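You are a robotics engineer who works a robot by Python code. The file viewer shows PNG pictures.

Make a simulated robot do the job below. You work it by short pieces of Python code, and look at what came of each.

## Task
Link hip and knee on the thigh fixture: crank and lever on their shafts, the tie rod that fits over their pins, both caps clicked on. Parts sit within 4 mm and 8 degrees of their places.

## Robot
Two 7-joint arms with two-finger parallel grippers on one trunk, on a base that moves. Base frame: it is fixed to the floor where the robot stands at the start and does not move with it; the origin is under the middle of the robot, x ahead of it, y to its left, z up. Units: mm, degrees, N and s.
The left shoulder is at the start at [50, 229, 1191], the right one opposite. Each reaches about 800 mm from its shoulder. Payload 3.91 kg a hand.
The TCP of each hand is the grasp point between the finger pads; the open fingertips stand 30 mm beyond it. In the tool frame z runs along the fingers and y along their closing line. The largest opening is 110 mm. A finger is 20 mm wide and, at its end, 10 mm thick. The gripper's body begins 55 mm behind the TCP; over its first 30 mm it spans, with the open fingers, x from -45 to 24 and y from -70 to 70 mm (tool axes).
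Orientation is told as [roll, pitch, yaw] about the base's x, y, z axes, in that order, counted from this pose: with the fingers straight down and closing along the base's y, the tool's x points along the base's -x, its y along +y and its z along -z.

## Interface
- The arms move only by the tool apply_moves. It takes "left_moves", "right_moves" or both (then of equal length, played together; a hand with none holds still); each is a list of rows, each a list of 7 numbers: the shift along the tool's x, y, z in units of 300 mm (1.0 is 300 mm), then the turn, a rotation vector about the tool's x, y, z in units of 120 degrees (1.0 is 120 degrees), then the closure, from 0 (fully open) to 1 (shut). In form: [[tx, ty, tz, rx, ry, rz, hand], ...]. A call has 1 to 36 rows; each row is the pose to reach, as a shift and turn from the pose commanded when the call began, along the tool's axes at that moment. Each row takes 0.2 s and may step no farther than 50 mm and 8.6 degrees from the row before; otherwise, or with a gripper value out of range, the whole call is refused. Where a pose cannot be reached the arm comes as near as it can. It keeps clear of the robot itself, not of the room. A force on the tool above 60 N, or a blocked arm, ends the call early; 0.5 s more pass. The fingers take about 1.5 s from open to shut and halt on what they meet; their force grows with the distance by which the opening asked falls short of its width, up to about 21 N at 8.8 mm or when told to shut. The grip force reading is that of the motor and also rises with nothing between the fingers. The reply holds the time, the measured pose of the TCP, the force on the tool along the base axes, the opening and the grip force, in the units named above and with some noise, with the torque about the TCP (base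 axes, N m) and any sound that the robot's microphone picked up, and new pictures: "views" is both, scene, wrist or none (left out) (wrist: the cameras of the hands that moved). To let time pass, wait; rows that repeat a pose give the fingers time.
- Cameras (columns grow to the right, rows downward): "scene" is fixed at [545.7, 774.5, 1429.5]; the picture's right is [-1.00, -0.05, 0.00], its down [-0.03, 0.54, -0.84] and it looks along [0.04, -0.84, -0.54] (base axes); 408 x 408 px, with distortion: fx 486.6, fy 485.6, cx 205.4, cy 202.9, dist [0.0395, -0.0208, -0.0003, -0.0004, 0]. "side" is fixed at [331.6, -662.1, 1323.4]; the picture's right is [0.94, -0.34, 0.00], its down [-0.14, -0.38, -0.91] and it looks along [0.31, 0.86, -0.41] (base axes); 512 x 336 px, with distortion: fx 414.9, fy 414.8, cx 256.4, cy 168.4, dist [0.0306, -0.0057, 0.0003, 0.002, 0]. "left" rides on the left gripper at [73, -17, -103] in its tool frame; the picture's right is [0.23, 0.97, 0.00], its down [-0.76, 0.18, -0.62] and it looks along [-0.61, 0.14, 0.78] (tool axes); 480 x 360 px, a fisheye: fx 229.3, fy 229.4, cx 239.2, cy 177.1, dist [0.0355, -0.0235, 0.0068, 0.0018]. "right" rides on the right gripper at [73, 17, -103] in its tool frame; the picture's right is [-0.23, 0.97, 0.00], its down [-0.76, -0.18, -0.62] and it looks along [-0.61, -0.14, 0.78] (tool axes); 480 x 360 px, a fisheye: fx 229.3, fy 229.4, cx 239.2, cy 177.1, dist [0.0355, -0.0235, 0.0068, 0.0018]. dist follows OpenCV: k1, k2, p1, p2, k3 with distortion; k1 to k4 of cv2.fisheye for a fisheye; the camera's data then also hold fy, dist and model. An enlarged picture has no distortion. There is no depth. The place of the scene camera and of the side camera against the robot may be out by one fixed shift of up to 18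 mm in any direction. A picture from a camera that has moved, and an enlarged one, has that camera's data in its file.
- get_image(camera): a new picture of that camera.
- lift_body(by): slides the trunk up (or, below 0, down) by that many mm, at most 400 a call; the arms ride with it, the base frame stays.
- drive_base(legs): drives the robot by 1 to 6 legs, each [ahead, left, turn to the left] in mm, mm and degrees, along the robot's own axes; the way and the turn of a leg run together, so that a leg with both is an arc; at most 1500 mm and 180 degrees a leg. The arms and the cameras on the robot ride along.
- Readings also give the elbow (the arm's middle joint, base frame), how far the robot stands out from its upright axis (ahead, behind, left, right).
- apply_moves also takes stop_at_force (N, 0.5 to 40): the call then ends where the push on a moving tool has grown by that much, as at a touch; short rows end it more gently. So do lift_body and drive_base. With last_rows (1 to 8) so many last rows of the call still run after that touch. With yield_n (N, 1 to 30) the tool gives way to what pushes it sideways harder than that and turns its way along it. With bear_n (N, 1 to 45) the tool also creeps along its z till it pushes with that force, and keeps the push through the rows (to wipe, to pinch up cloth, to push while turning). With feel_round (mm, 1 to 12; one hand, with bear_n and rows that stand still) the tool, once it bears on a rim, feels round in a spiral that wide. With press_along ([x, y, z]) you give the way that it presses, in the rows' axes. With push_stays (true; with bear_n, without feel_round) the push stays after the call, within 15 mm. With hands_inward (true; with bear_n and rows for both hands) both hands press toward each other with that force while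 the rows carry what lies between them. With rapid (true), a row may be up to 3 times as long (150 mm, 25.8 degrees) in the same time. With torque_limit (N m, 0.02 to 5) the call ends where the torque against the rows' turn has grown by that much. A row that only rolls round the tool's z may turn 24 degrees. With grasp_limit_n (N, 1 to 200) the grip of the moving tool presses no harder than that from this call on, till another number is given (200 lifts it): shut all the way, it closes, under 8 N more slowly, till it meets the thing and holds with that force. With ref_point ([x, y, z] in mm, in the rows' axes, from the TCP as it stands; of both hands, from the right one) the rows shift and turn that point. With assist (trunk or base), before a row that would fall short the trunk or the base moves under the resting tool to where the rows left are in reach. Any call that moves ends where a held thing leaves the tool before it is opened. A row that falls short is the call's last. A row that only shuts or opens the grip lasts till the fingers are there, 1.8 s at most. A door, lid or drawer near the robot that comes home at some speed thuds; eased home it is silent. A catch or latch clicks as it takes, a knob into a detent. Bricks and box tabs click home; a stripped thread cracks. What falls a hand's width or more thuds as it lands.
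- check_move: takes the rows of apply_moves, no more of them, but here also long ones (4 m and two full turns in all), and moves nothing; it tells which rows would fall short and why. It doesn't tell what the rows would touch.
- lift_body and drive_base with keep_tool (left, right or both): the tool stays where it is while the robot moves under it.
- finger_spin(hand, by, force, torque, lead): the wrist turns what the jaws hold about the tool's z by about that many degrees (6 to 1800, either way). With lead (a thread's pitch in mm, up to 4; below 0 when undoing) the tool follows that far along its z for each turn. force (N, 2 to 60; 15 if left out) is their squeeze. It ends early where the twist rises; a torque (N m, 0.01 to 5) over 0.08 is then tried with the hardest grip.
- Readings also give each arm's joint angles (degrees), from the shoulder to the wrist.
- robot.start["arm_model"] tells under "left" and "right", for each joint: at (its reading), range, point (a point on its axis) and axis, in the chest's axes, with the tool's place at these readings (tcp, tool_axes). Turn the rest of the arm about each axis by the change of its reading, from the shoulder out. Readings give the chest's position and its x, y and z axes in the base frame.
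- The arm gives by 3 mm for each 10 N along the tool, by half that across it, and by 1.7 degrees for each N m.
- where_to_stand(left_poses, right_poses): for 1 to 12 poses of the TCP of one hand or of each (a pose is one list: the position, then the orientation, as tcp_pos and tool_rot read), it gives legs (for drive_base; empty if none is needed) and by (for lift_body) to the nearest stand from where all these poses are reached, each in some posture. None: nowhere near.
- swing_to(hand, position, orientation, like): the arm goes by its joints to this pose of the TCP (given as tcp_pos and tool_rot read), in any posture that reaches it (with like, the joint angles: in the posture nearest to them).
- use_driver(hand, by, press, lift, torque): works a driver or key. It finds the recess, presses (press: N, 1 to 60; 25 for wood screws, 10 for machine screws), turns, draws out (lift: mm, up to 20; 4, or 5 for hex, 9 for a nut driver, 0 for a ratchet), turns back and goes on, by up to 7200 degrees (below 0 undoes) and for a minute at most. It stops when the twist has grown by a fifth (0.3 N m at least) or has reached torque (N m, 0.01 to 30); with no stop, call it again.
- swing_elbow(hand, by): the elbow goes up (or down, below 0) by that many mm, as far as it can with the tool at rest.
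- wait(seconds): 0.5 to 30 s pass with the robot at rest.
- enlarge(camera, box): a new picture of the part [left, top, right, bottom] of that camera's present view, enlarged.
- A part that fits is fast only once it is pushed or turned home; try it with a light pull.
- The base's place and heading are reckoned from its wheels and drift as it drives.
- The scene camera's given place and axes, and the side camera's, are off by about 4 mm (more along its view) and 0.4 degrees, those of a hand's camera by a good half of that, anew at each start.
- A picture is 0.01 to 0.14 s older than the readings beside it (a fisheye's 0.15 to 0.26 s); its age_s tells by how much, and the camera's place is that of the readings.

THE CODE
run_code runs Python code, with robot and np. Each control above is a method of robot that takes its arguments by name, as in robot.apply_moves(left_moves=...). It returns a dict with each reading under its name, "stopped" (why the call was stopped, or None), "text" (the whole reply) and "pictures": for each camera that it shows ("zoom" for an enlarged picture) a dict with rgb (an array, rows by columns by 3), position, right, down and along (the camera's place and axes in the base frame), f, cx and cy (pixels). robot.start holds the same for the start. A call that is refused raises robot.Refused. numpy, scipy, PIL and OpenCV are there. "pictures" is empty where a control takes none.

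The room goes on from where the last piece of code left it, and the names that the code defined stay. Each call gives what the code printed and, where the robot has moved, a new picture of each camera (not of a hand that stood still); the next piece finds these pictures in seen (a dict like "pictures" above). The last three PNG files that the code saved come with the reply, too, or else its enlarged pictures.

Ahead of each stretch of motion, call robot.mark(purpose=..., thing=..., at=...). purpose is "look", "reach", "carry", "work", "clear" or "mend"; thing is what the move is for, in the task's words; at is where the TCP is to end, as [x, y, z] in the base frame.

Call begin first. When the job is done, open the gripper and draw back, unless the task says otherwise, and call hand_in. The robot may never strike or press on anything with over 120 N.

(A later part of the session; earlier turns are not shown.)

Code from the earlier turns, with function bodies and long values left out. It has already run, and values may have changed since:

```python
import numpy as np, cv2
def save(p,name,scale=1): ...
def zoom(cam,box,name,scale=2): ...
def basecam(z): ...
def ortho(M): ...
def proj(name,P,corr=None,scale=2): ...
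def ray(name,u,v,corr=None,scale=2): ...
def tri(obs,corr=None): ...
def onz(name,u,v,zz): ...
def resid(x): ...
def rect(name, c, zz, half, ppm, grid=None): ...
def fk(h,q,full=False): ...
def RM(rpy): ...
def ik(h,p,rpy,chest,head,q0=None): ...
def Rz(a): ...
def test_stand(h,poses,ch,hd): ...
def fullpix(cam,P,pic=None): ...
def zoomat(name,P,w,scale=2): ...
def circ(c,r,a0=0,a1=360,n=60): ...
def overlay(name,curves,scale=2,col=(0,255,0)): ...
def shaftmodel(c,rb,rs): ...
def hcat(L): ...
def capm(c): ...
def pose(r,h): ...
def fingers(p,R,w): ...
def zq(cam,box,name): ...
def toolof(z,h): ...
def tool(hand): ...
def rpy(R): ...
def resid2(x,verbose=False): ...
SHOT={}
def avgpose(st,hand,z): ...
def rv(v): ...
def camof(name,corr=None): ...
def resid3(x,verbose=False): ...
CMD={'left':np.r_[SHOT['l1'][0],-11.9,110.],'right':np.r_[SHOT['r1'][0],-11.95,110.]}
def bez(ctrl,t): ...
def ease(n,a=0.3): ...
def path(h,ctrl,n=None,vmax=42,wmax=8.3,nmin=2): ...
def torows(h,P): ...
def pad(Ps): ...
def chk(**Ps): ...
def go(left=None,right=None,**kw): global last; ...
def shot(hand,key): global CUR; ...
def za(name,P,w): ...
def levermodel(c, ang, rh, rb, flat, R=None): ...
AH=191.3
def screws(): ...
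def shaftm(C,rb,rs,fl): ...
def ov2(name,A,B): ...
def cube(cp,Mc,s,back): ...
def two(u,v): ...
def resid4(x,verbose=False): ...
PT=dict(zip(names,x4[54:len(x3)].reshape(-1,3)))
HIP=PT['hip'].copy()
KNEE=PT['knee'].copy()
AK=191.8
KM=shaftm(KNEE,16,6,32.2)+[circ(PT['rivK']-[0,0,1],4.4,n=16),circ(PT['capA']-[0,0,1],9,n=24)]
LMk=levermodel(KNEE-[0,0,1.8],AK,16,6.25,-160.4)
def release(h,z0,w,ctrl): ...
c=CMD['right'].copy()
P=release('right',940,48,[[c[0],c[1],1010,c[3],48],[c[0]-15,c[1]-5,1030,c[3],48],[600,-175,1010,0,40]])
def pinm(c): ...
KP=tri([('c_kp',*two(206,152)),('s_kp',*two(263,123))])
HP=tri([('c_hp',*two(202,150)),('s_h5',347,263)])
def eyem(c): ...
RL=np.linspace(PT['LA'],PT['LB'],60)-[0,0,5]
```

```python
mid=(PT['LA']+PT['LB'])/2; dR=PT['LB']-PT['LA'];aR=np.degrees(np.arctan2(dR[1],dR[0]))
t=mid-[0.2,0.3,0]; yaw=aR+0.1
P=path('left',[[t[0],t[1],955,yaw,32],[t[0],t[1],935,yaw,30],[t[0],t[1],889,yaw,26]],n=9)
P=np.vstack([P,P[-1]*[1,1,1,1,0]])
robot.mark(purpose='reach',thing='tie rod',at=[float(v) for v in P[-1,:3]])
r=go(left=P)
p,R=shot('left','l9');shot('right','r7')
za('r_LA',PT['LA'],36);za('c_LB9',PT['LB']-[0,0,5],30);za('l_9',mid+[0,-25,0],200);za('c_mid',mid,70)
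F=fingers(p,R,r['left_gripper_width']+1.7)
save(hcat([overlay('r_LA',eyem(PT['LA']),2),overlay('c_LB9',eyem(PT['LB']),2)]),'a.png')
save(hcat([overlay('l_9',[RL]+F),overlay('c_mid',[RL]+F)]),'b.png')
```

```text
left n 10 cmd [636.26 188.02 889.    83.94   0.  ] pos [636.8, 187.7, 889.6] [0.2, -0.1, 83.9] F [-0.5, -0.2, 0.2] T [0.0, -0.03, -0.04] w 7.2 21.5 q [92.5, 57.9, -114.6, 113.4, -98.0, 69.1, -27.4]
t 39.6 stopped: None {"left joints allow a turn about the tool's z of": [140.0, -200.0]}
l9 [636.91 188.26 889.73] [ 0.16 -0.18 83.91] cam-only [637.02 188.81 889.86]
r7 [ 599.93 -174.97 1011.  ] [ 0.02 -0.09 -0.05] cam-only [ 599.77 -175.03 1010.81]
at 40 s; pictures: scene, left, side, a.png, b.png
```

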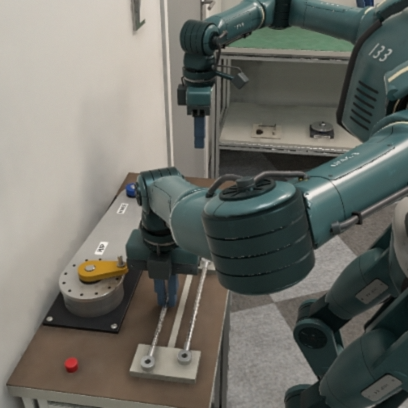

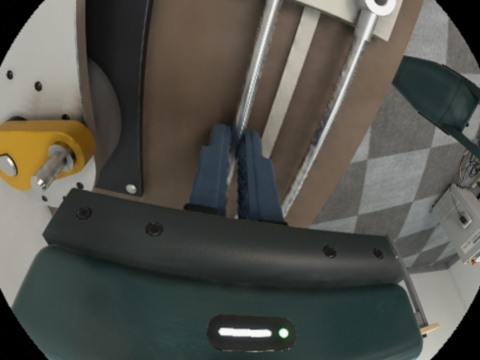

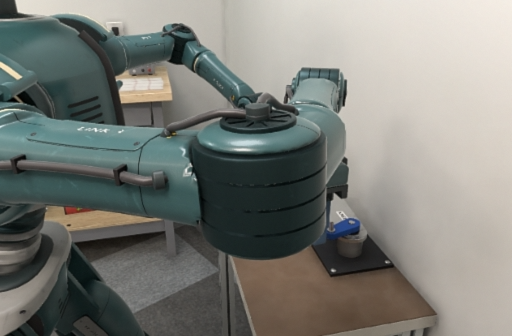

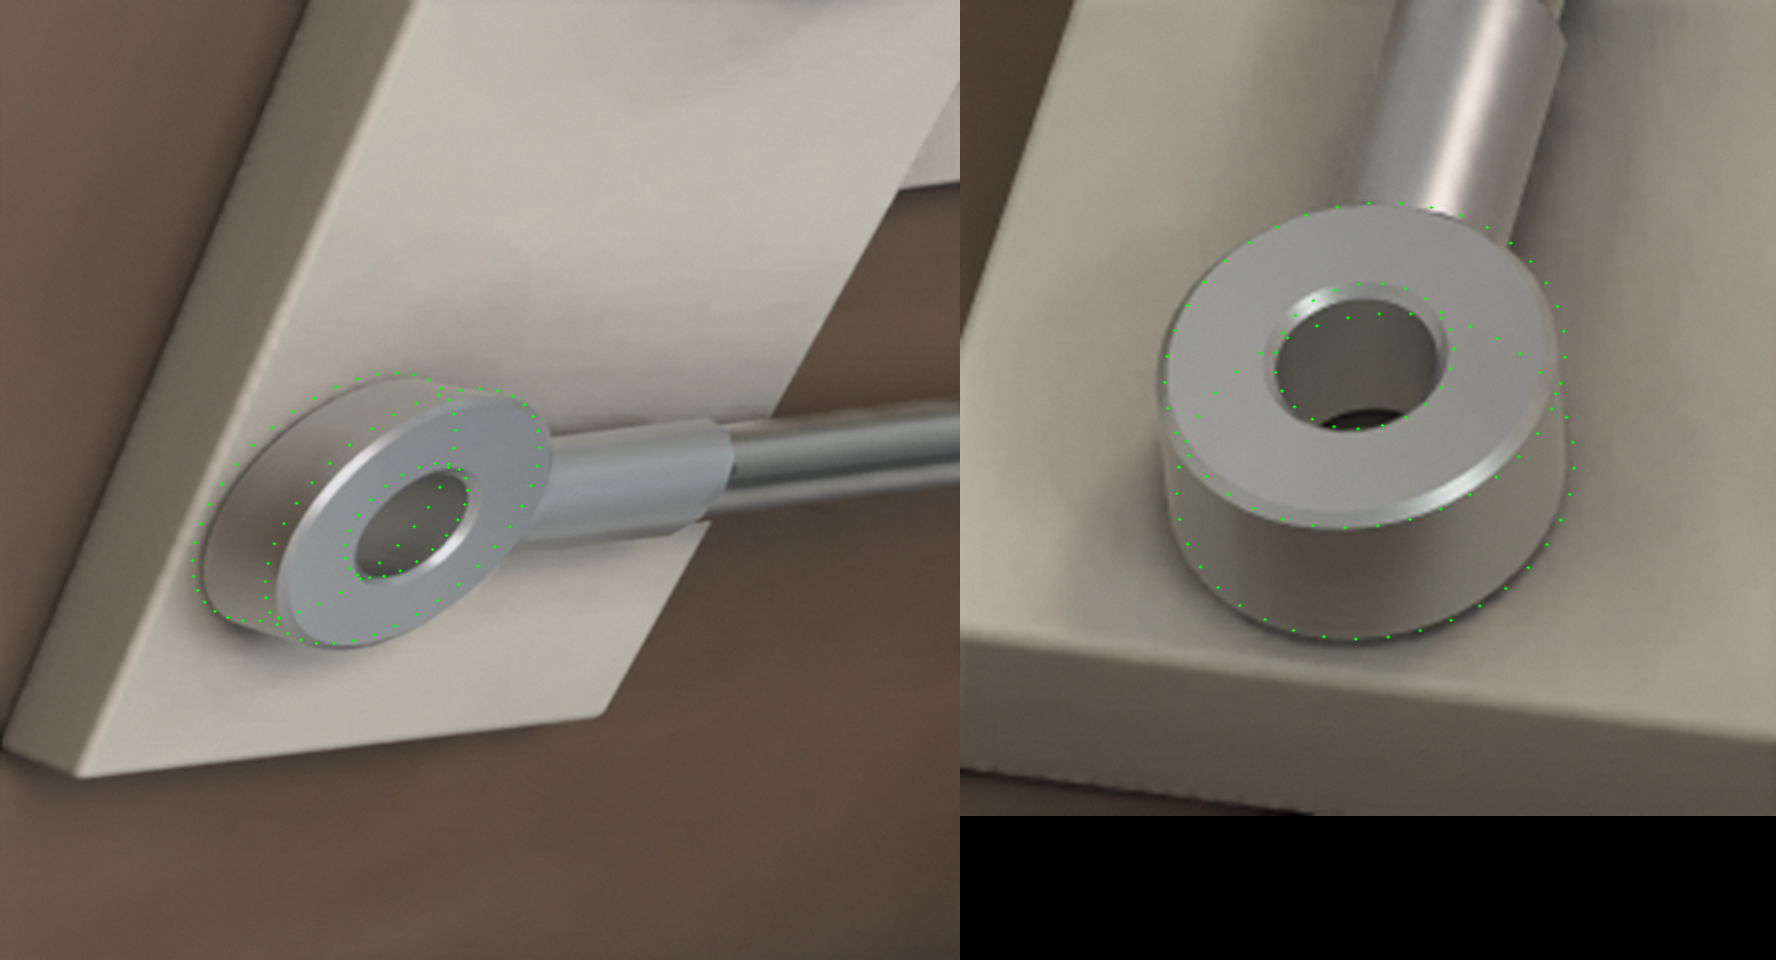

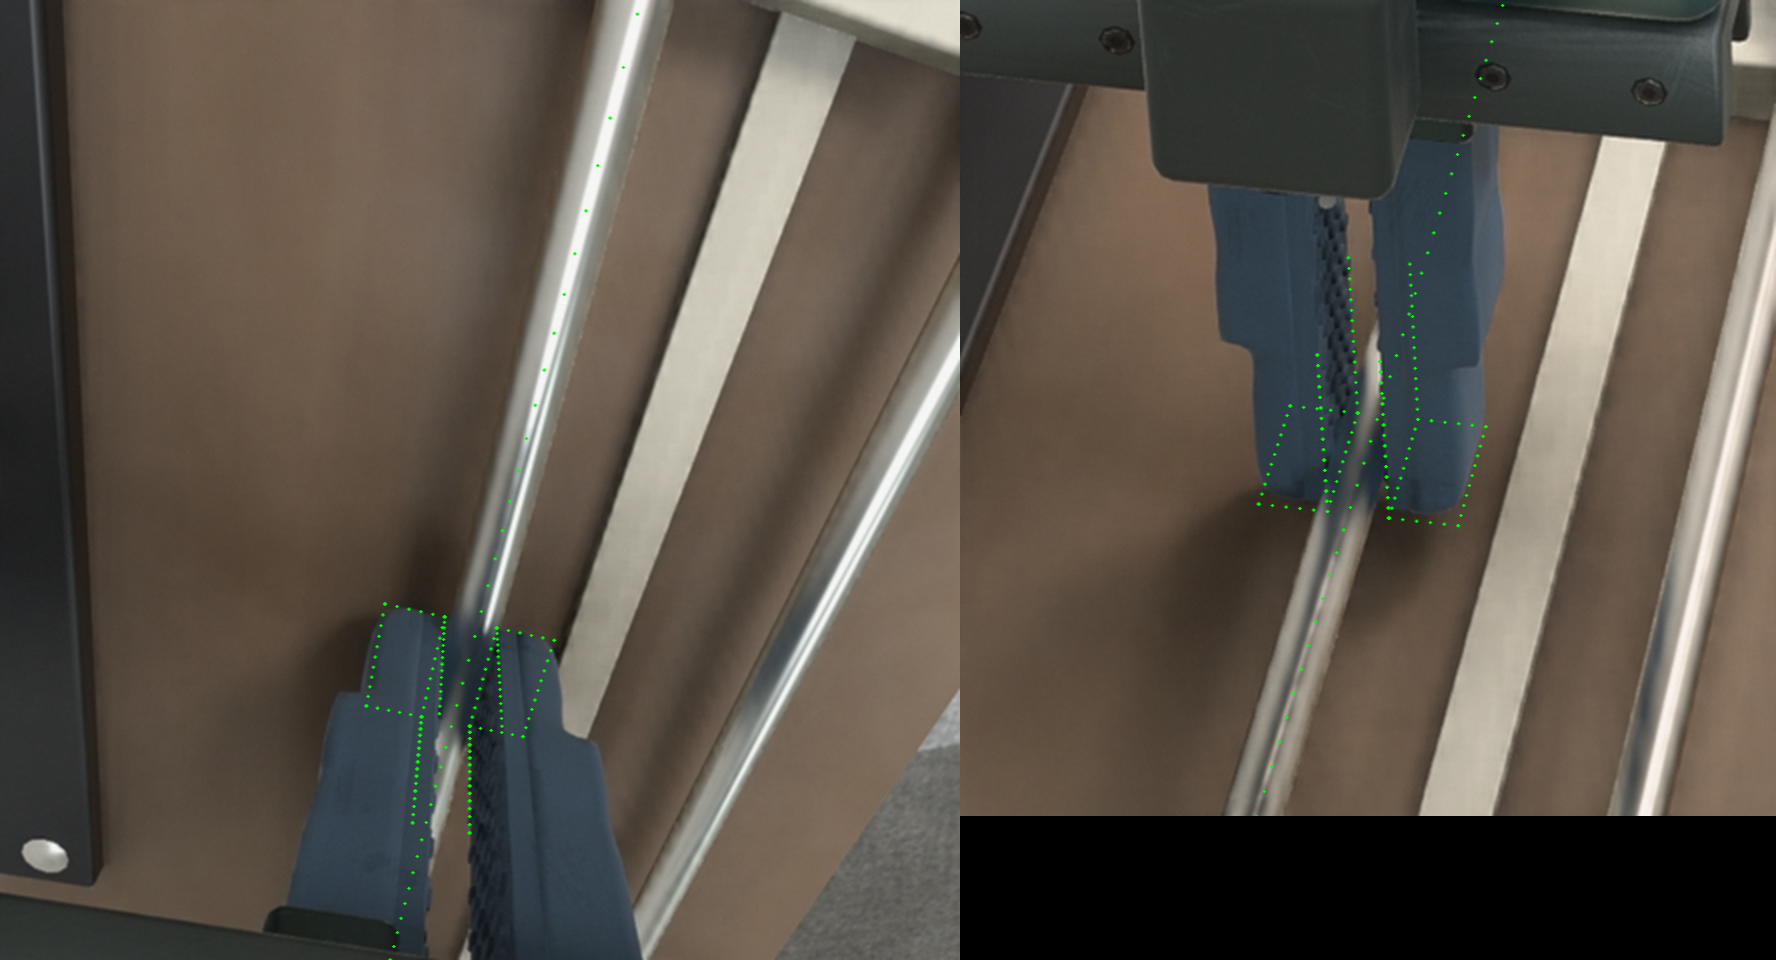

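```python
inR=[R.T@(PT[k]+[0.25,0,0]-p) for k in ['LA','LB']]
c=CMD['left'].copy(); t=c[:3]+((HP+KP)/2-mid-[0.25,0,0]); yaw=c[3]+83.785-aR
P=path('left',[[c[0],c[1],1000,c[3],0],[t[0],t[1],1005,yaw,0],[t[0],t[1],995,yaw,0],[t[0],t[1],973,yaw,0]],n=14)
print(P.round(0),chk(left=P))
robot.mark(purpose='carry',thing='tie rod',at=[float(v) for v in P[-1,:3]])
r=go(left=P)
p,R=shot('left','l10');shot('right','r8')
EA,EB=[p+R@v for v in inR];print(EA,EB,KP,HP)
za('r_e',KP,50);za('c_e',HP,36);za('s_e',KP+[0,0,3],46);za('c_e2',KP,30);za('r_e2',HP,30)
save(hcat([ov2('s_e',pinm(KP),eyem(EA)),ov2('c_e',pinm(HP),eyem(EB))]),'a.png')
save(hcat([ov2('r_e',pinm(KP),eyem(EA)),ov2('c_e2',pinm(KP),eyem(EA))]),'b.png')
```

```text
[[636. 188. 893.  84.   0.]
 [637. 187. 904.  84.   0.]
 [638. 183. 920.  84.   0.]
 [642. 174. 938.  84.   0.]
 [647. 161. 954.  84.   0.]
 [654. 146. 967.  84.   0.]
 [661. 129. 977.  84.   0.]
 [668. 111. 985.  84.   0.]
 [676.  92. 990.  84.   0.]
 [684.  72. 993.  84.   0.]
 [691.  54. 993.  84.   0.]
 [697.  39. 987.  84.   0.]
 [699.  36. 977.  84.   0.]
 [699.  35. 973.  84.   0.]] every row is in reach
left n 14 cmd [698.84  35.49 973.    83.89   0.  ] pos [700.5, 35.1, 973.8] [-0.1, 0.1, 83.9] F [0.3, -0.2, -1.6] T [-0.01, 0.0, 0.01] w 7.1 21.6 q [97.0, 30.3, -104.7, 91.4, -84.2, 78.7, -24.3]
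t 42.8 stopped: None {"left joints allow a turn about the tool's z of": [140.0, -200.0]}
l10 [700.03  34.82 973.38] [-0.05  0.1  83.88] cam-only [699.56  34.55 972.96]
r8 [ 599.98 -174.86 1010.95] [ 0.02 -0.08 -0.04] cam-only [ 599.87 -174.92 1010.7 ]
[685.9  -94.17 955.8 ] [713.88 163.76 954.51] [685.17 -93.82 939.42] [713.4  165.4  940.66]
at 43 s; pictures: scene, left, side, a.png, b.png
```

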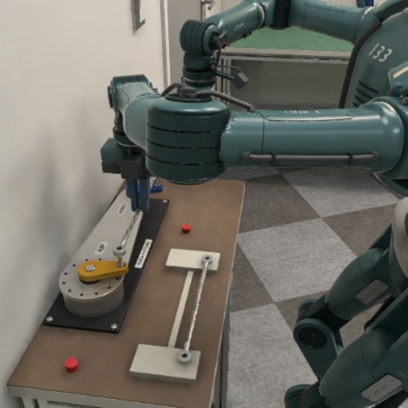

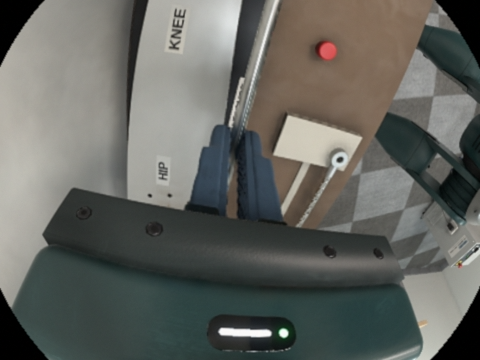

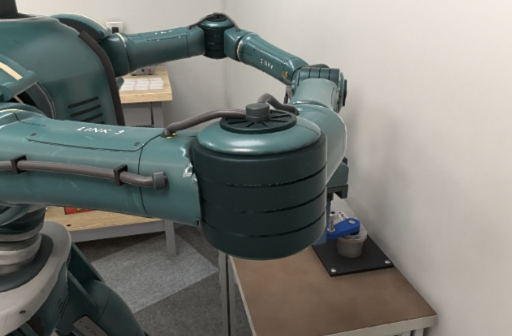

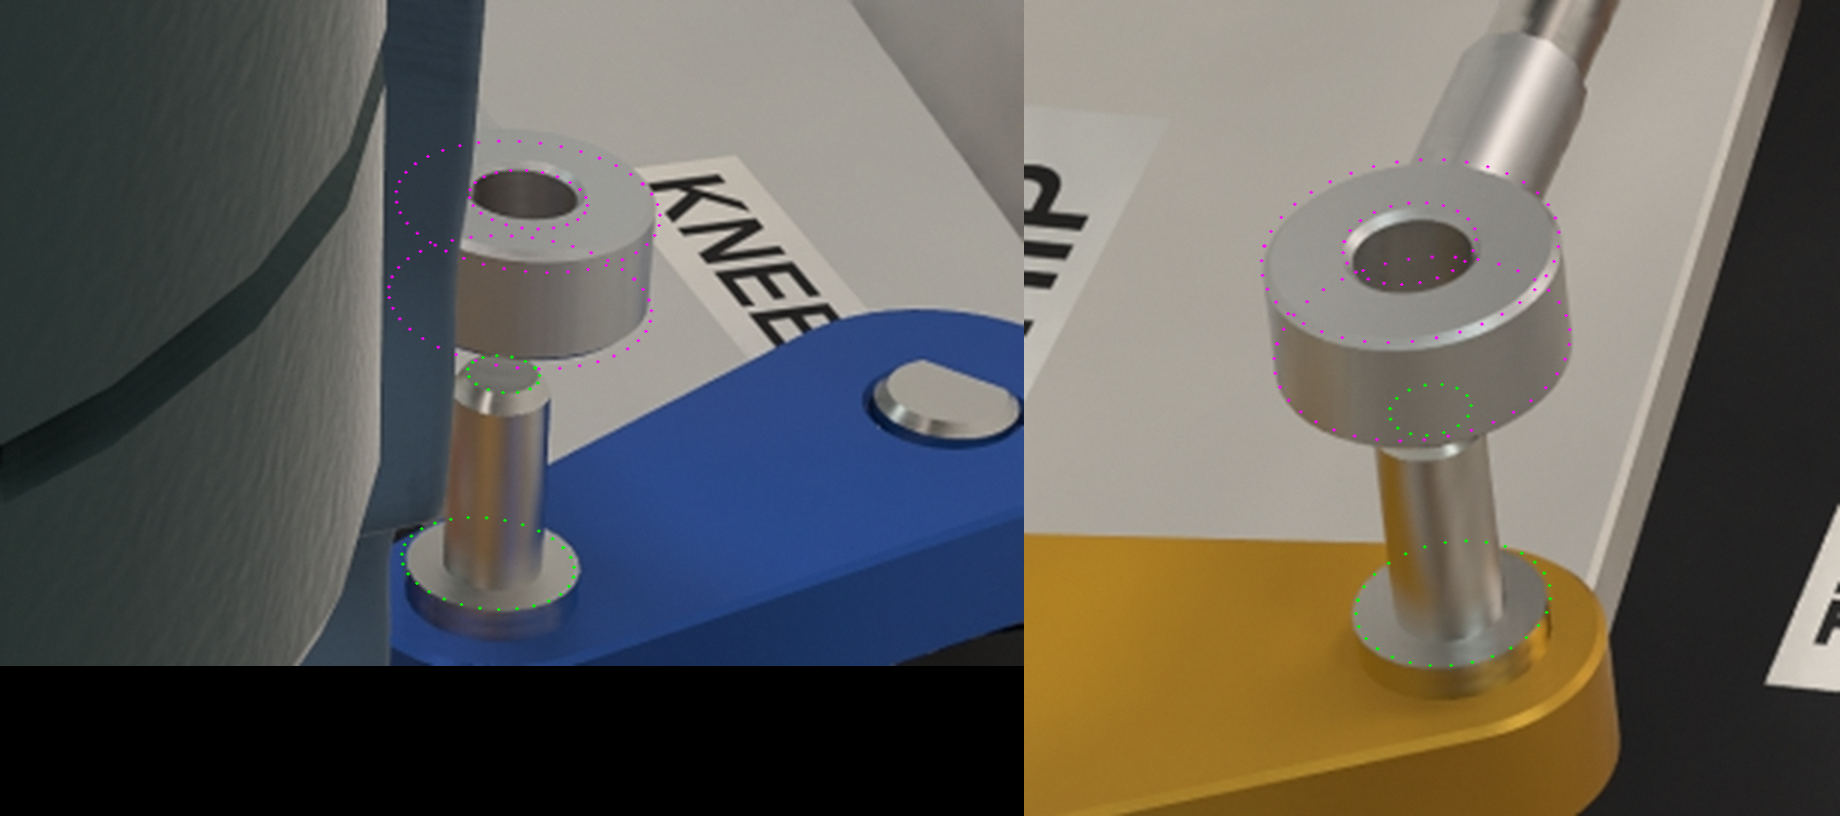

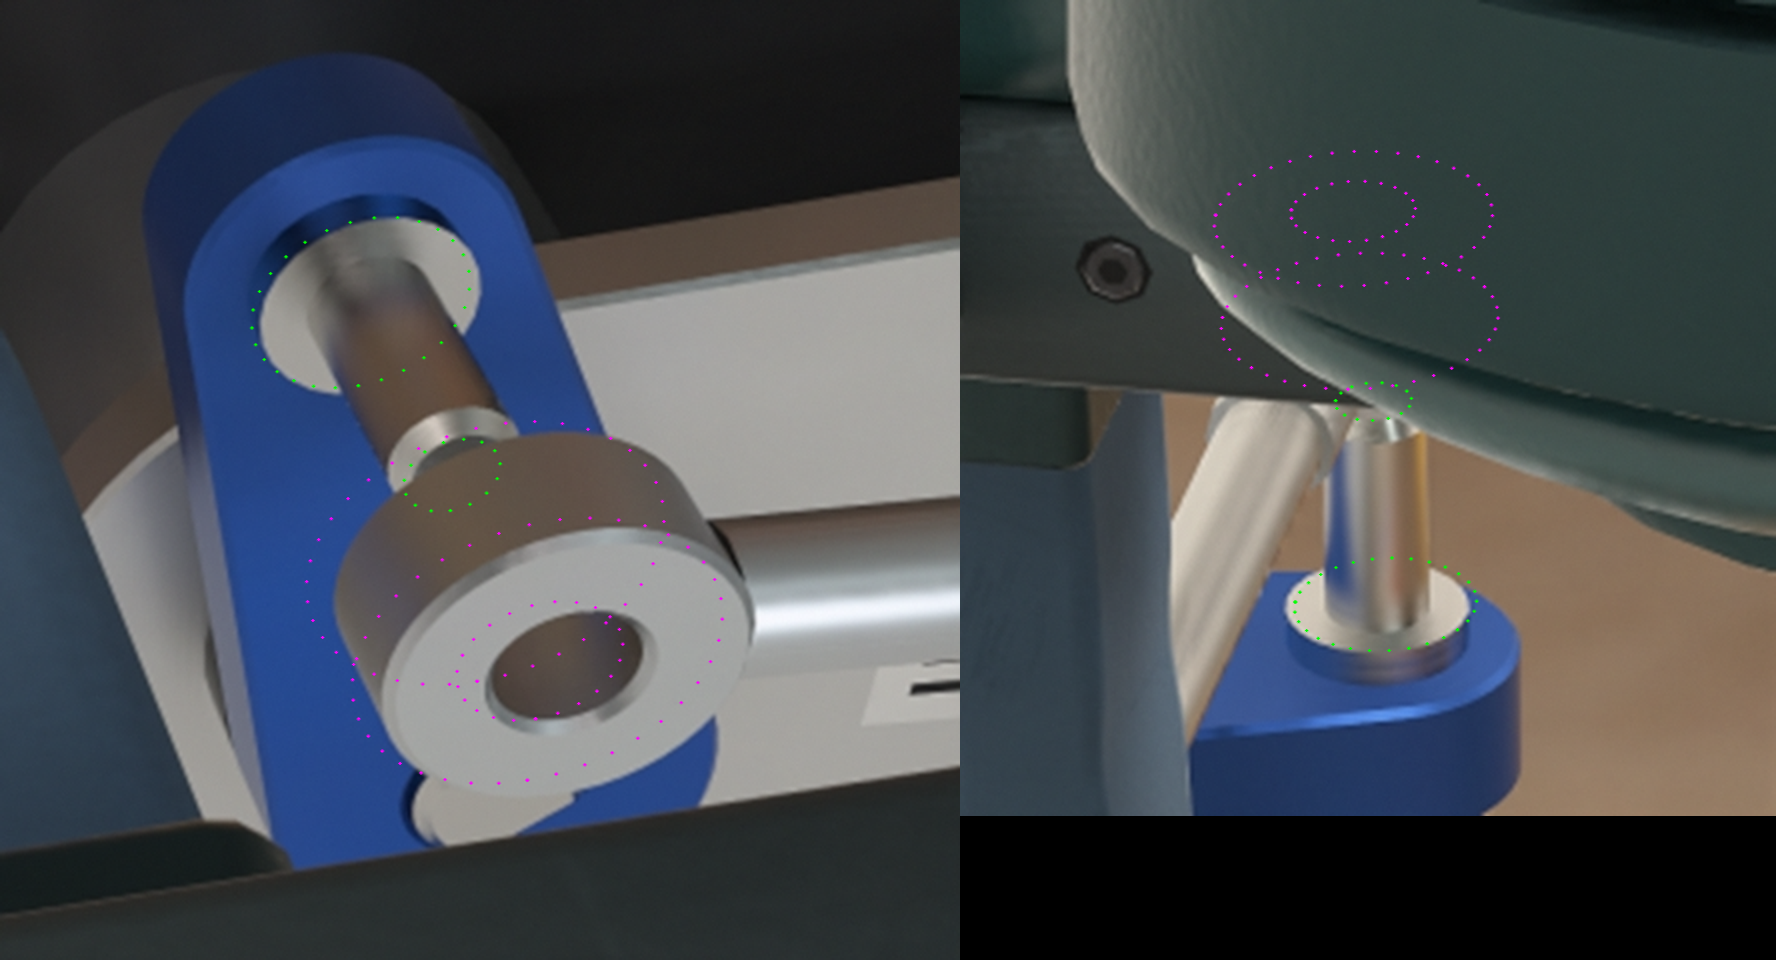

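```python
ea=tri([('s_e',524,191),('r_e',565,667)]);print(ea,ea-KP,proj('s_e',ea),proj('r_e',ea))
p_,d_=ray('c_e',387,254);ts=np.linspace(700,900,20001);Q=p_+ts[:,None]*d_;eb=Q[np.argmin(abs(np.linalg.norm(Q-ea,axis=1)-259.45))];print(eb,eb-HP)
save(ov2('r_e2',pinm(HP),eyem(eb)),'a.png')
```

```text
[686.49 -92.7  955.79] [ 1.32  1.12 16.37] [[525.38 189.29]] [[564.11 664.07]]
[713.43 165.34 954.77] [ 0.02 -0.05 14.11]
at 43 s; pictures: a.png
```

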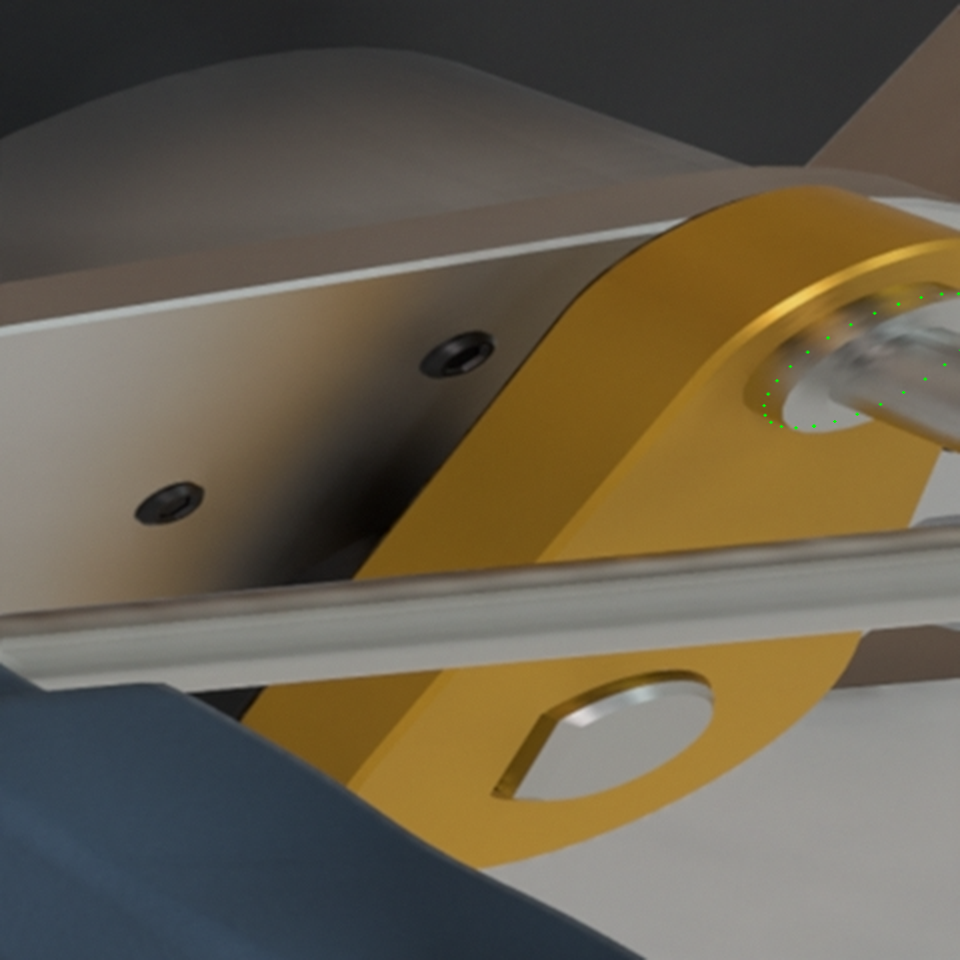

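```python
c=CMD['left'].copy(); c[0]-=0.65;c[1]-=0.7;c[3]-=0.27
P=[[c[0],c[1],z,c[3],0] for z in [971.5,970,968.5,967,965.5,964,962]]
robot.mark(purpose='carry',thing='tie rod',at=[c[0],c[1],950])
r=go(left=P,stop_at_force=6)
def rodlook(key):
    p,R=shot('left','l'+key);shot('right','r'+key)
    dz=p[2]-SHOT['l10'][0][2]
    za('r_e',KP,50);za('c_e',HP-[0,0,5],40);za('s_e',KP-[0,0,2],46)
    EA=np.r_[KP[:2],ea[2]+dz];EB=np.r_[HP[:2],eb[2]+dz]
    save(hcat([ov2('s_e',pinm(KP),eyem(EA)),ov2('c_e',pinm(HP),eyem(EB))]),'a.png')
    save(ov2('r_e',pinm(KP),eyem(EA)),'b.png')
rodlook('11')
```

```text
left n 7 cmd [698.19  34.79 962.    83.62   0.  ] pos [698.5, 34.1, 963.5] [-0.1, 0.0, 83.5] F [0.7, -0.1, -1.9] T [0.01, 0.0, -0.01] w 7.1 21.3 q [96.0, 30.2, -105.1, 91.4, -85.1, 77.6, -24.5]
t 44.7 stopped: None {"left joints allow a turn about the tool's z of": [140.0, -210.0]}
l11 [698.51  34.59 963.01] [-0.11  0.06 83.46] cam-only [698.53  35.08 962.52]
r11 [ 600.03 -174.97 1010.95] [ 0.02 -0.08 -0.05] cam-only [ 599.85 -175.03 1010.7 ]
at 45 s; pictures: scene, left, side, a.png, b.png
```

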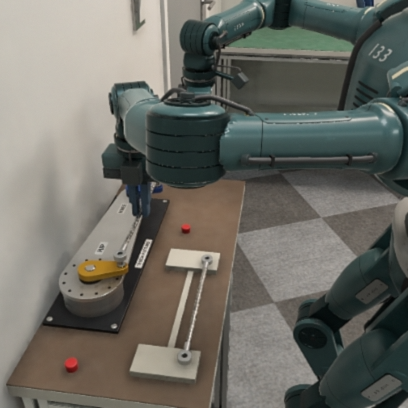

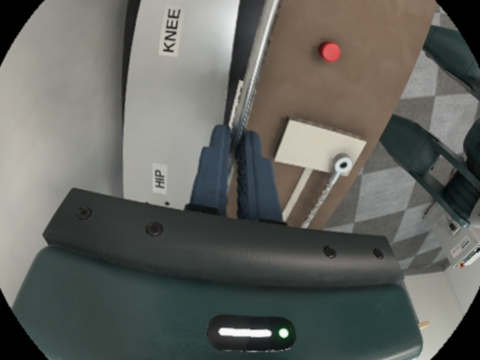

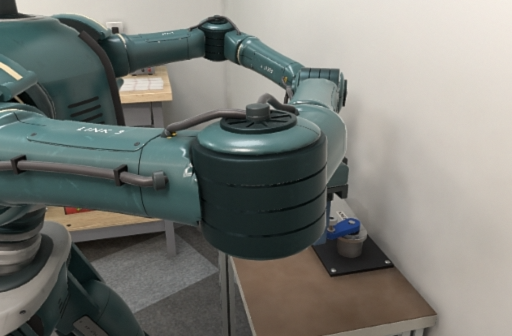

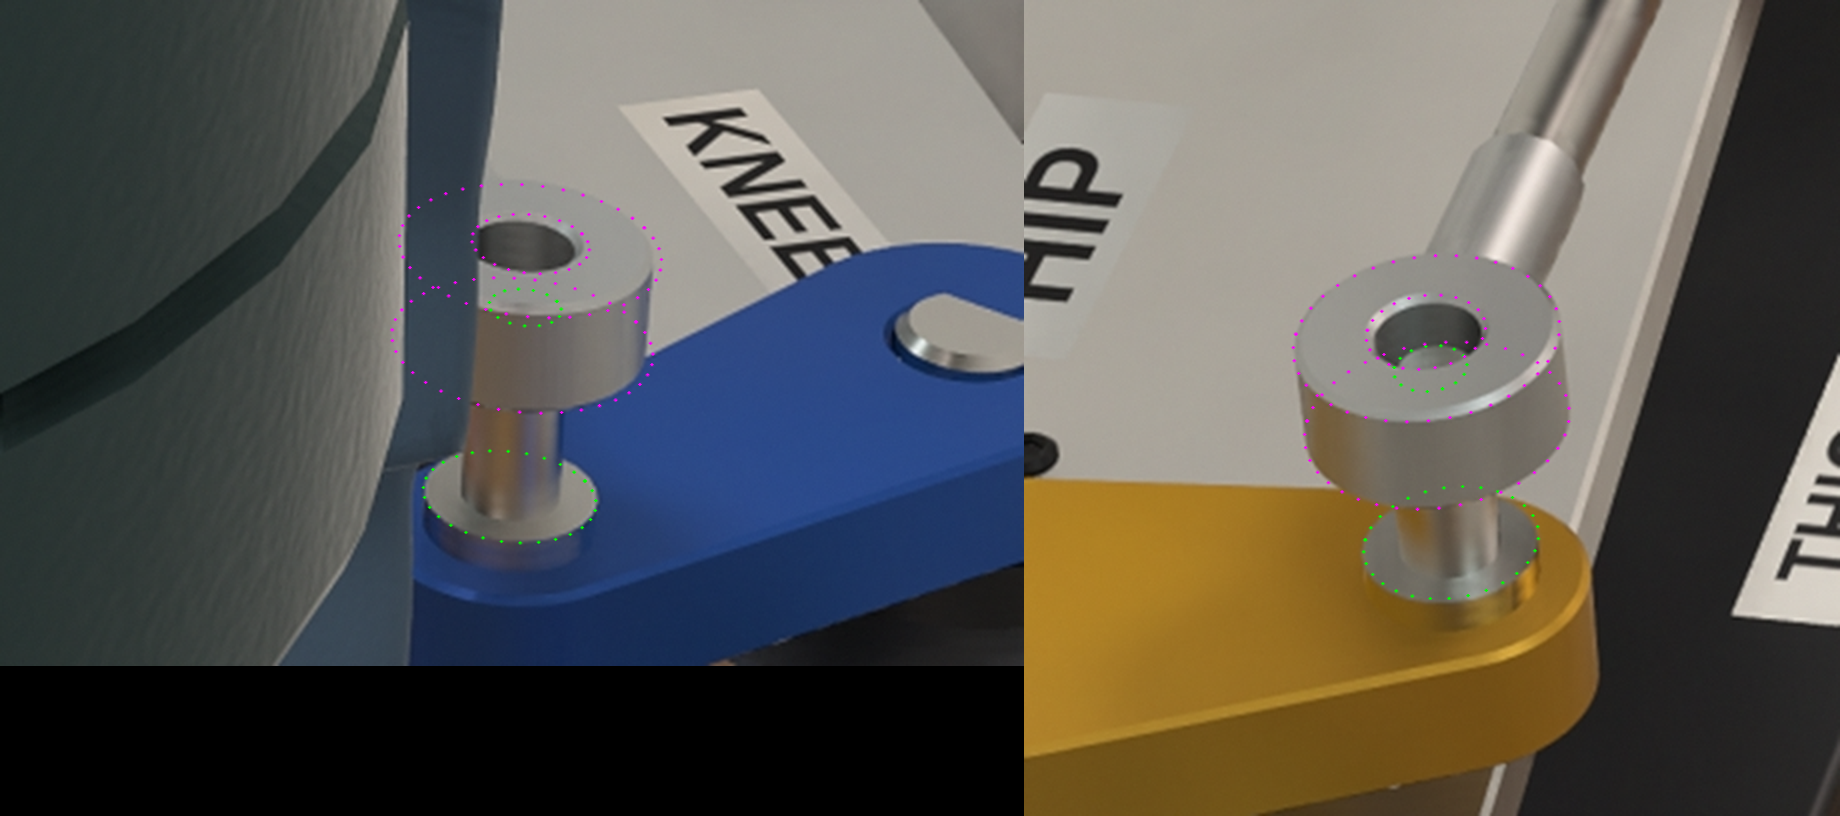

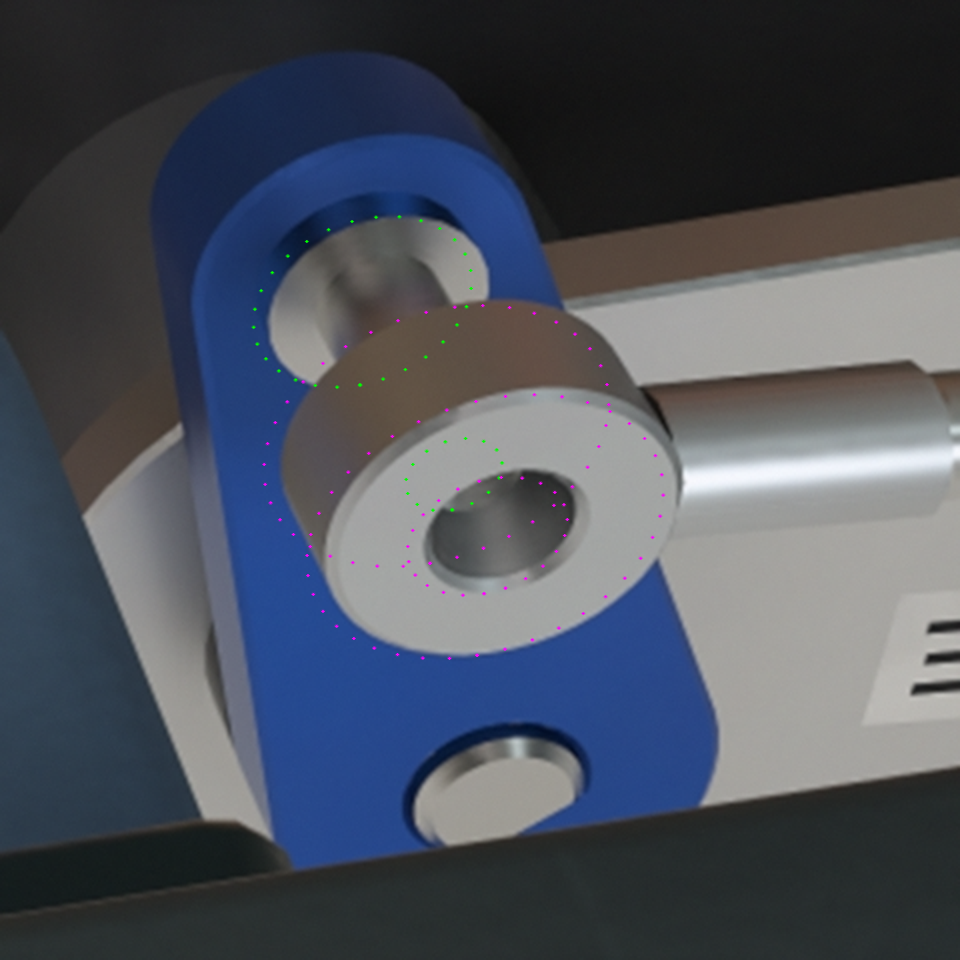

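```python
c=CMD['left'].copy(); c[0]+=0.25;c[3]+=0.1
P=[[c[0],c[1],z,c[3],0] for z in [959,956,953,950.5,948.5,947]]
robot.mark(purpose='carry',thing='tie rod',at=[c[0],c[1],950])
r=go(left=P,stop_at_force=8)
rodlook('12')
```

```text
left n 6 cmd [698.44  34.79 947.    83.72   0.  ] pos [699.1, 35.7, 950.0] [-0.4, 0.1, 83.5] F [2.0, 0.4, 3.8] T [0.03, -0.09, 0.07] w 7.2 21.3 q [94.6, 30.0, -105.7, 91.2, -86.5, 76.3, -24.2]
t 46.2 stopped: None {"left joints allow a turn about the tool's z of": [140.0, -210.0]}
l12 [699.3   35.7  950.42] [-0.4   0.03 83.52] cam-only [699.51  35.7  950.85]
r12 [ 599.94 -174.87 1011.06] [ 0.02 -0.09 -0.05] cam-only [ 599.79 -174.94 1010.82]
at 46 s; pictures: scene, left, side, a.png, b.png
```

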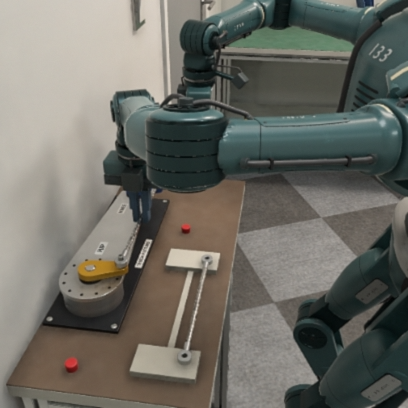

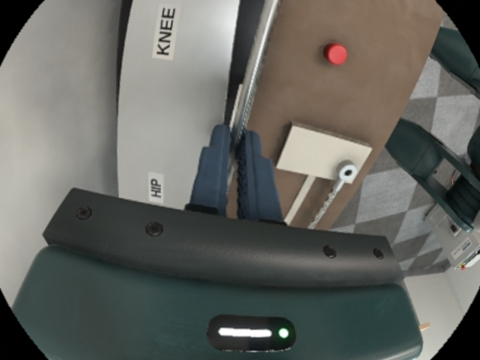

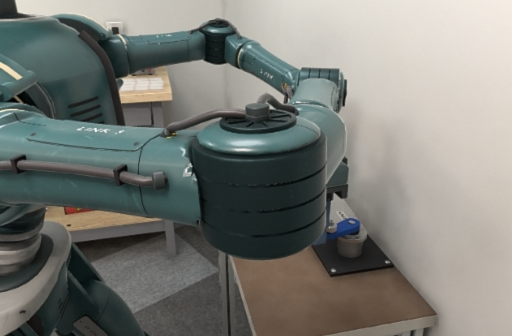

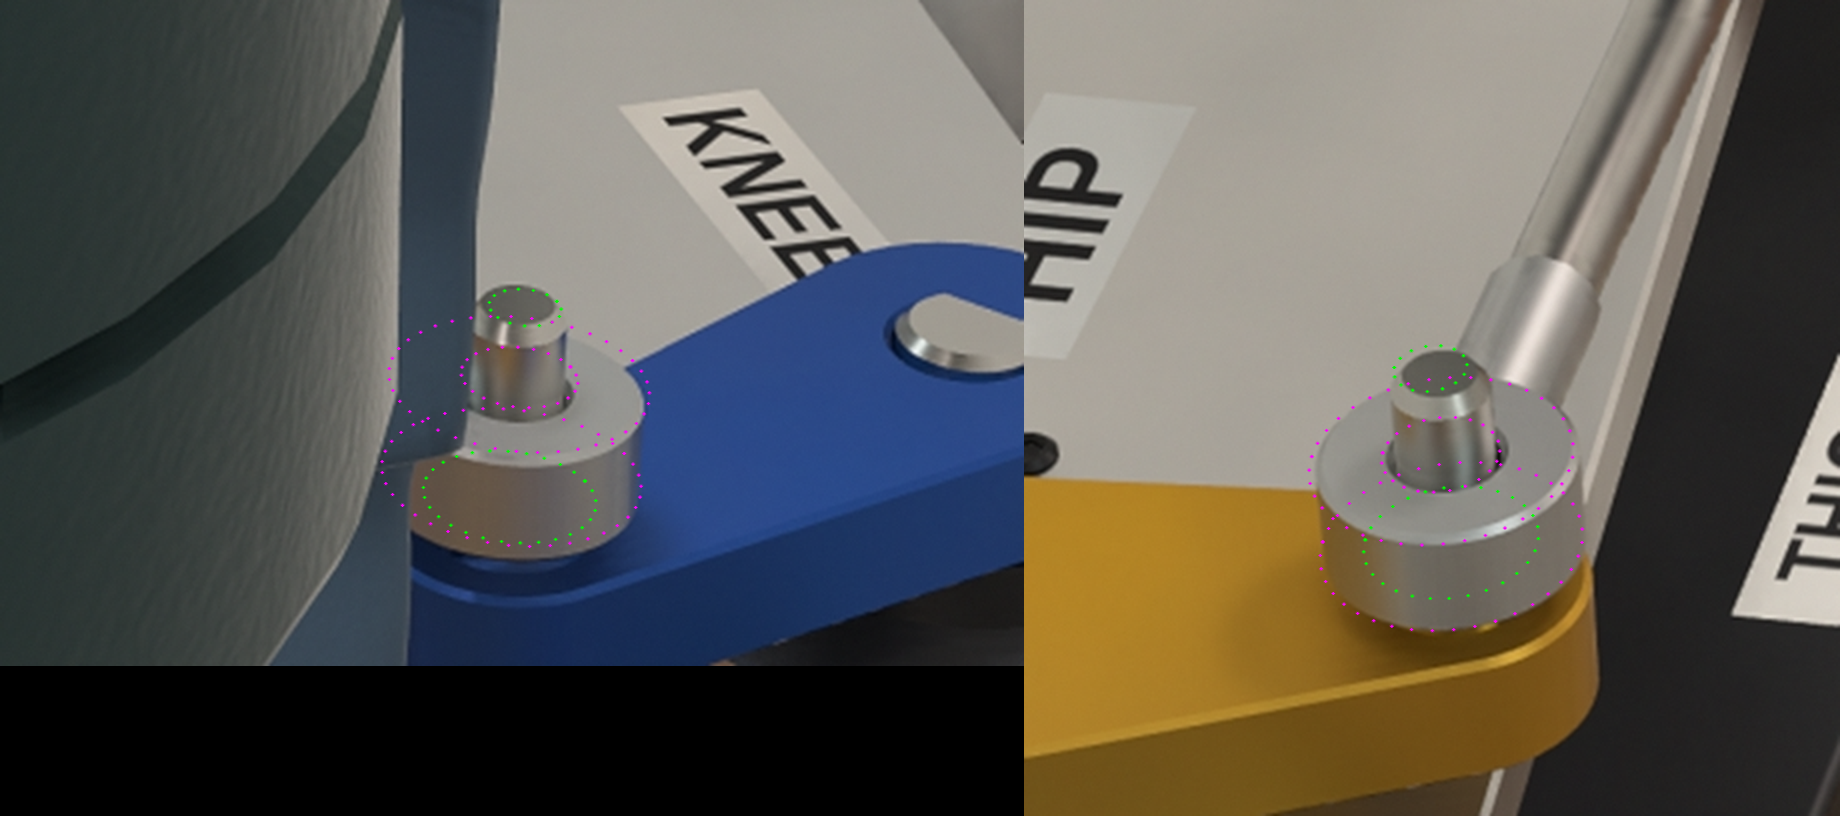

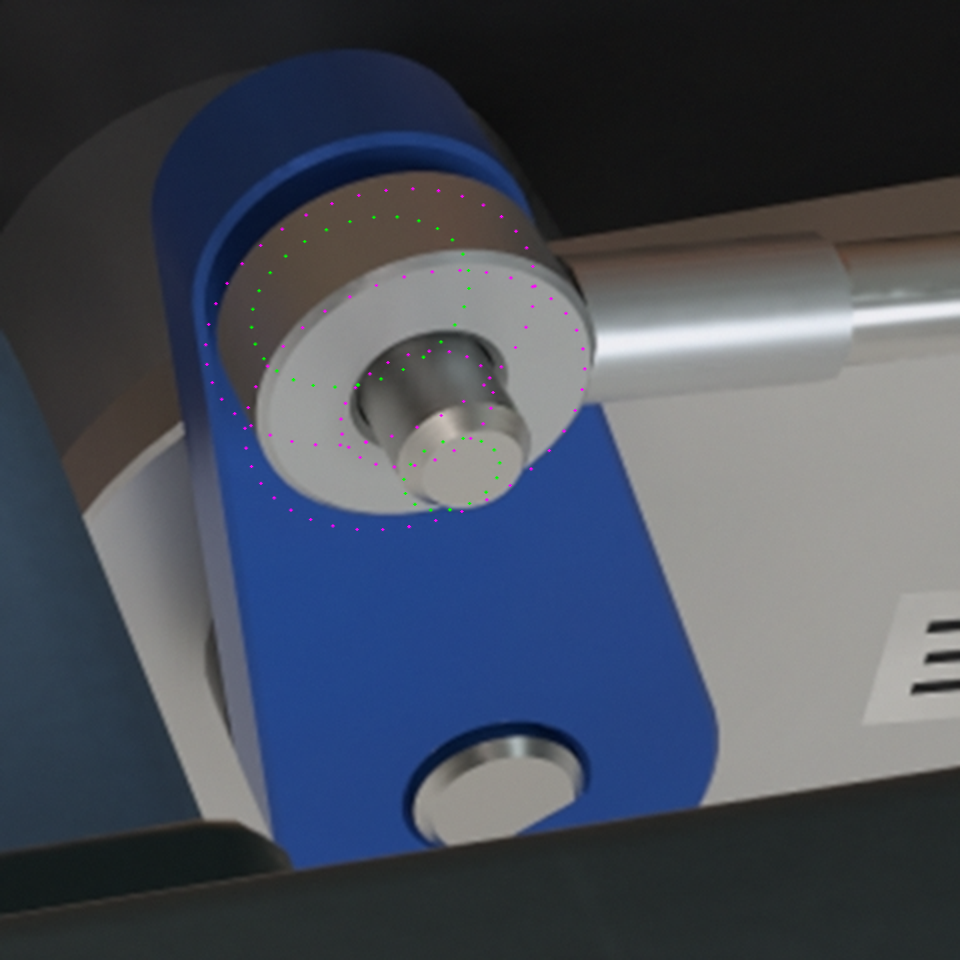

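```python
c=CMD['left'].copy()
robot.mark(purpose='clear',thing='tie rod',at=[c[0],c[1],950])
r=go(left=[[c[0]+.3,c[1]+.3,949.3,c[3],0],[c[0]+.3,c[1]+.3,949.3,c[3],30]])
c=CMD['left'].copy();cb=PT['capB']-[0.5,0.2,0];ca=PT['capA']-[0.2,0.1,0]
PL=path('left',[[c[0],c[1],1060,c[3],36],[730,180,1040,c[3],38],[cb[0],cb[1]+10,1060,c[3],38],[cb[0],cb[1],990,c[3],38],[cb[0],cb[1],905,c[3],36]],n=17)
PR=path('right',[[610,-60,1010,0,40],[ca[0],ca[1],980,0,38],[ca[0],ca[1],905,0,36]],n=12)
PR=np.vstack([[CMD['right']]*5,PR])
def down(P,zs,w):
    return np.vstack([P]+[[*P[-1,:2],z,P[-1,3],w] for z in zs])
PL=down(PL,[],0);PL[-2:,2]=[908,899];PL=down(PL,[891,885,882],34)
PR[-2:,2]=[908,899];PR=down(PR,[891,885,882],34)
print(np.c_[PL,PR].round(0)); print(chk(left=PL,right=PR))
```

```text
left n 2 cmd [698.74  35.09 949.3   83.72  30.  ] pos [698.4, 35.5, 949.6] [0.2, 0.2, 83.4] F [0.0, 0.5, 0.1] T [0.0, -0.02, 0.01] w 30.4 0.1 q [94.5, 29.9, -105.6, 91.0, -86.1, 76.5, -24.5]
t 47.1 stopped: None {"left joints allow a turn about the tool's z of": [140.0, -210.0]}
[[ 699.   35.  954.   84.   30.  600. -175. 1010.    0.   40.]
 [ 699.   37.  968.   84.   31.  600. -175. 1010.    0.   40.]
 [ 701.   45.  988.   84.   32.  600. -175. 1010.    0.   40.]
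 [ 705.   64. 1009.   84.   34.  600. -175. 1010.    0.   40.]
 [ 711.   90. 1023.   84.   35.  600. -175. 1010.    0.   40.]
 [ 717.  120. 1032.   84.   36.  600. -170. 1010.    0.   40.]
 [ 724.  151. 1036.   84.   36.  602. -157. 1010.    0.   40.]
 [ 731.  182. 1038.   84.   37.  604. -137. 1009.    0.   40.]
 [ 738.  213. 1036.   84.   37.  606. -115. 1006.    0.   40.]
 [ 745.  243. 1031.   84.   38.  609.  -93. 1002.    0.   40.]
 [ 752.  273. 1020.   84.   38.  612.  -72.  994.    0.   39.]
 [ 757.  297. 1001.   84.   38.  616.  -53.  982.    0.   39.]
 [ 761.  311.  973.   84.   37.  619.  -39.  964.    0.   38.]
 [ 762.  315.  946.   84.   37.  621.  -31.  943.    0.   37.]
 [ 762.  316.  924.   84.   36.  622.  -28.  924.    0.   37.]
 [ 762.  316.  908.   84.   36.  622.  -27.  908.    0.   36.]
 [ 762.  316.  899.   84.   36.  622.  -27.  899.    0.   36.]
 [ 762.  316.  891.   84.   34.  622.  -27.  891.    0.   34.]
 [ 762.  316.  885.   84.   34.  622.  -27.  885.    0.   34.]
 [ 762.  316.  882.   84.   34.  622.  -27.  882.    0.   34.]]
every row is in reach
at 47 s; pictures: scene, left, side
```

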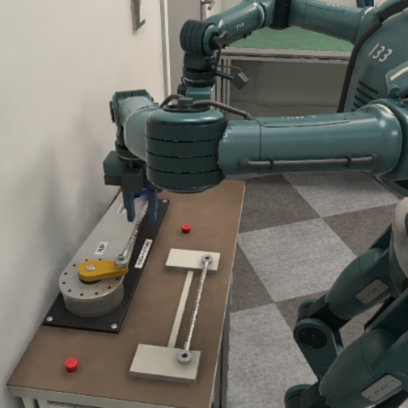

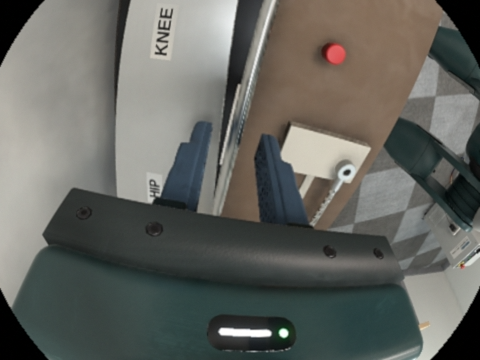

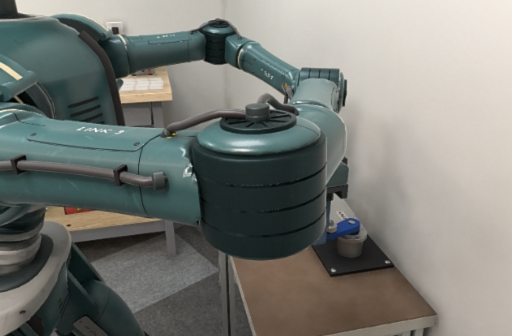

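```python
robot.mark(purpose='reach',thing='caps',at=[float(v) for v in PL[-1,:3]])
PL2=np.vstack([PL,PL[-1]*[1,1,1,1,0]]);PR2=np.vstack([PR,PR[-1]*[1,1,1,1,0]])
r=go(left=PL2,right=PR2)
pl,Rl=shot('left','l13');pr,Rr=shot('right','r13')
def capm(c,R=np.eye(3)): return [c+l@R.T for l in [circ([0,0,-1.5],9,n=36),circ([0,0,0],7.5,n=24),circ([0,0,-12.5],9,n=36)]]
za('l_c13',PT['capB']-[0,0,5],70);za('r_c13',PT['capA']-[0,0,5],70)
save(hcat([ov2('l_c13',capm(PT['capB']),fingers(pl,Rl,r['left_gripper_width']+1.7)),ov2('r_c13',capm(PT['capA']),fingers(pr,Rr,r['right_gripper_width']+1.7))]),'a.png')
za('c_kp',KP-[0,0,5],24);za('c_hp',HP-[0,0,5],30);za('s_kp',KP-[0,0,5],36);za('s_hp',HP-[0,0,5],30);za('r_kp',KP-[0,0,5],40);za('c_cb',PT['capB'],40)
save(np.vstack([hcat([overlay('c_kp',pinm(KP),1),overlay('s_kp',pinm(KP),1),overlay('c_cb',capm(PT['capB']),1)]),hcat([overlay('c_hp',pinm(HP),1),overlay('s_hp',pinm(HP),1),overlay('r_kp',pinm(KP),1)[:408,:408]])]),'b.png')
```

```text
left n 21 cmd [762.43 315.79 882.    83.72   0.  ] pos [763.6, 315.3, 882.2] [0.2, 0.3, 83.4] F [-0.5, 0.1, 0.0] T [-0.02, 0.0, 0.02] w 17.2 21.1 q [89.0, 59.1, -110.5, 78.8, -85.9, 68.9, -65.5]
right n 21 cmd [621.97 -27.38 882.     0.     0.  ] pos [622.7, -27.6, 883.1] [0.0, -0.3, -0.1] F [0.4, -0.7, 0.3] T [0.0, -0.03, 0.01] w 17.5 21.0 q [81.4, 5.1, -100.9, 83.2, -97.6, 77.5, -112.2]
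t 52.1 stopped: None {"left joints allow a turn about the tool's z of": [100.0, -230.0], "right joints allow a turn about the tool's z of": [290.0, -60.0]}
l13 [763.08 315.72 882.7 ] [ 0.2   0.21 83.41] cam-only [762.56 316.13 883.2 ]
r13 [622.79 -27.61 882.66] [-0.06 -0.34 -0.11] cam-only [622.88 -27.62 882.22]
at 52 s; pictures: scene, right, left, side, a.png, b.png
```

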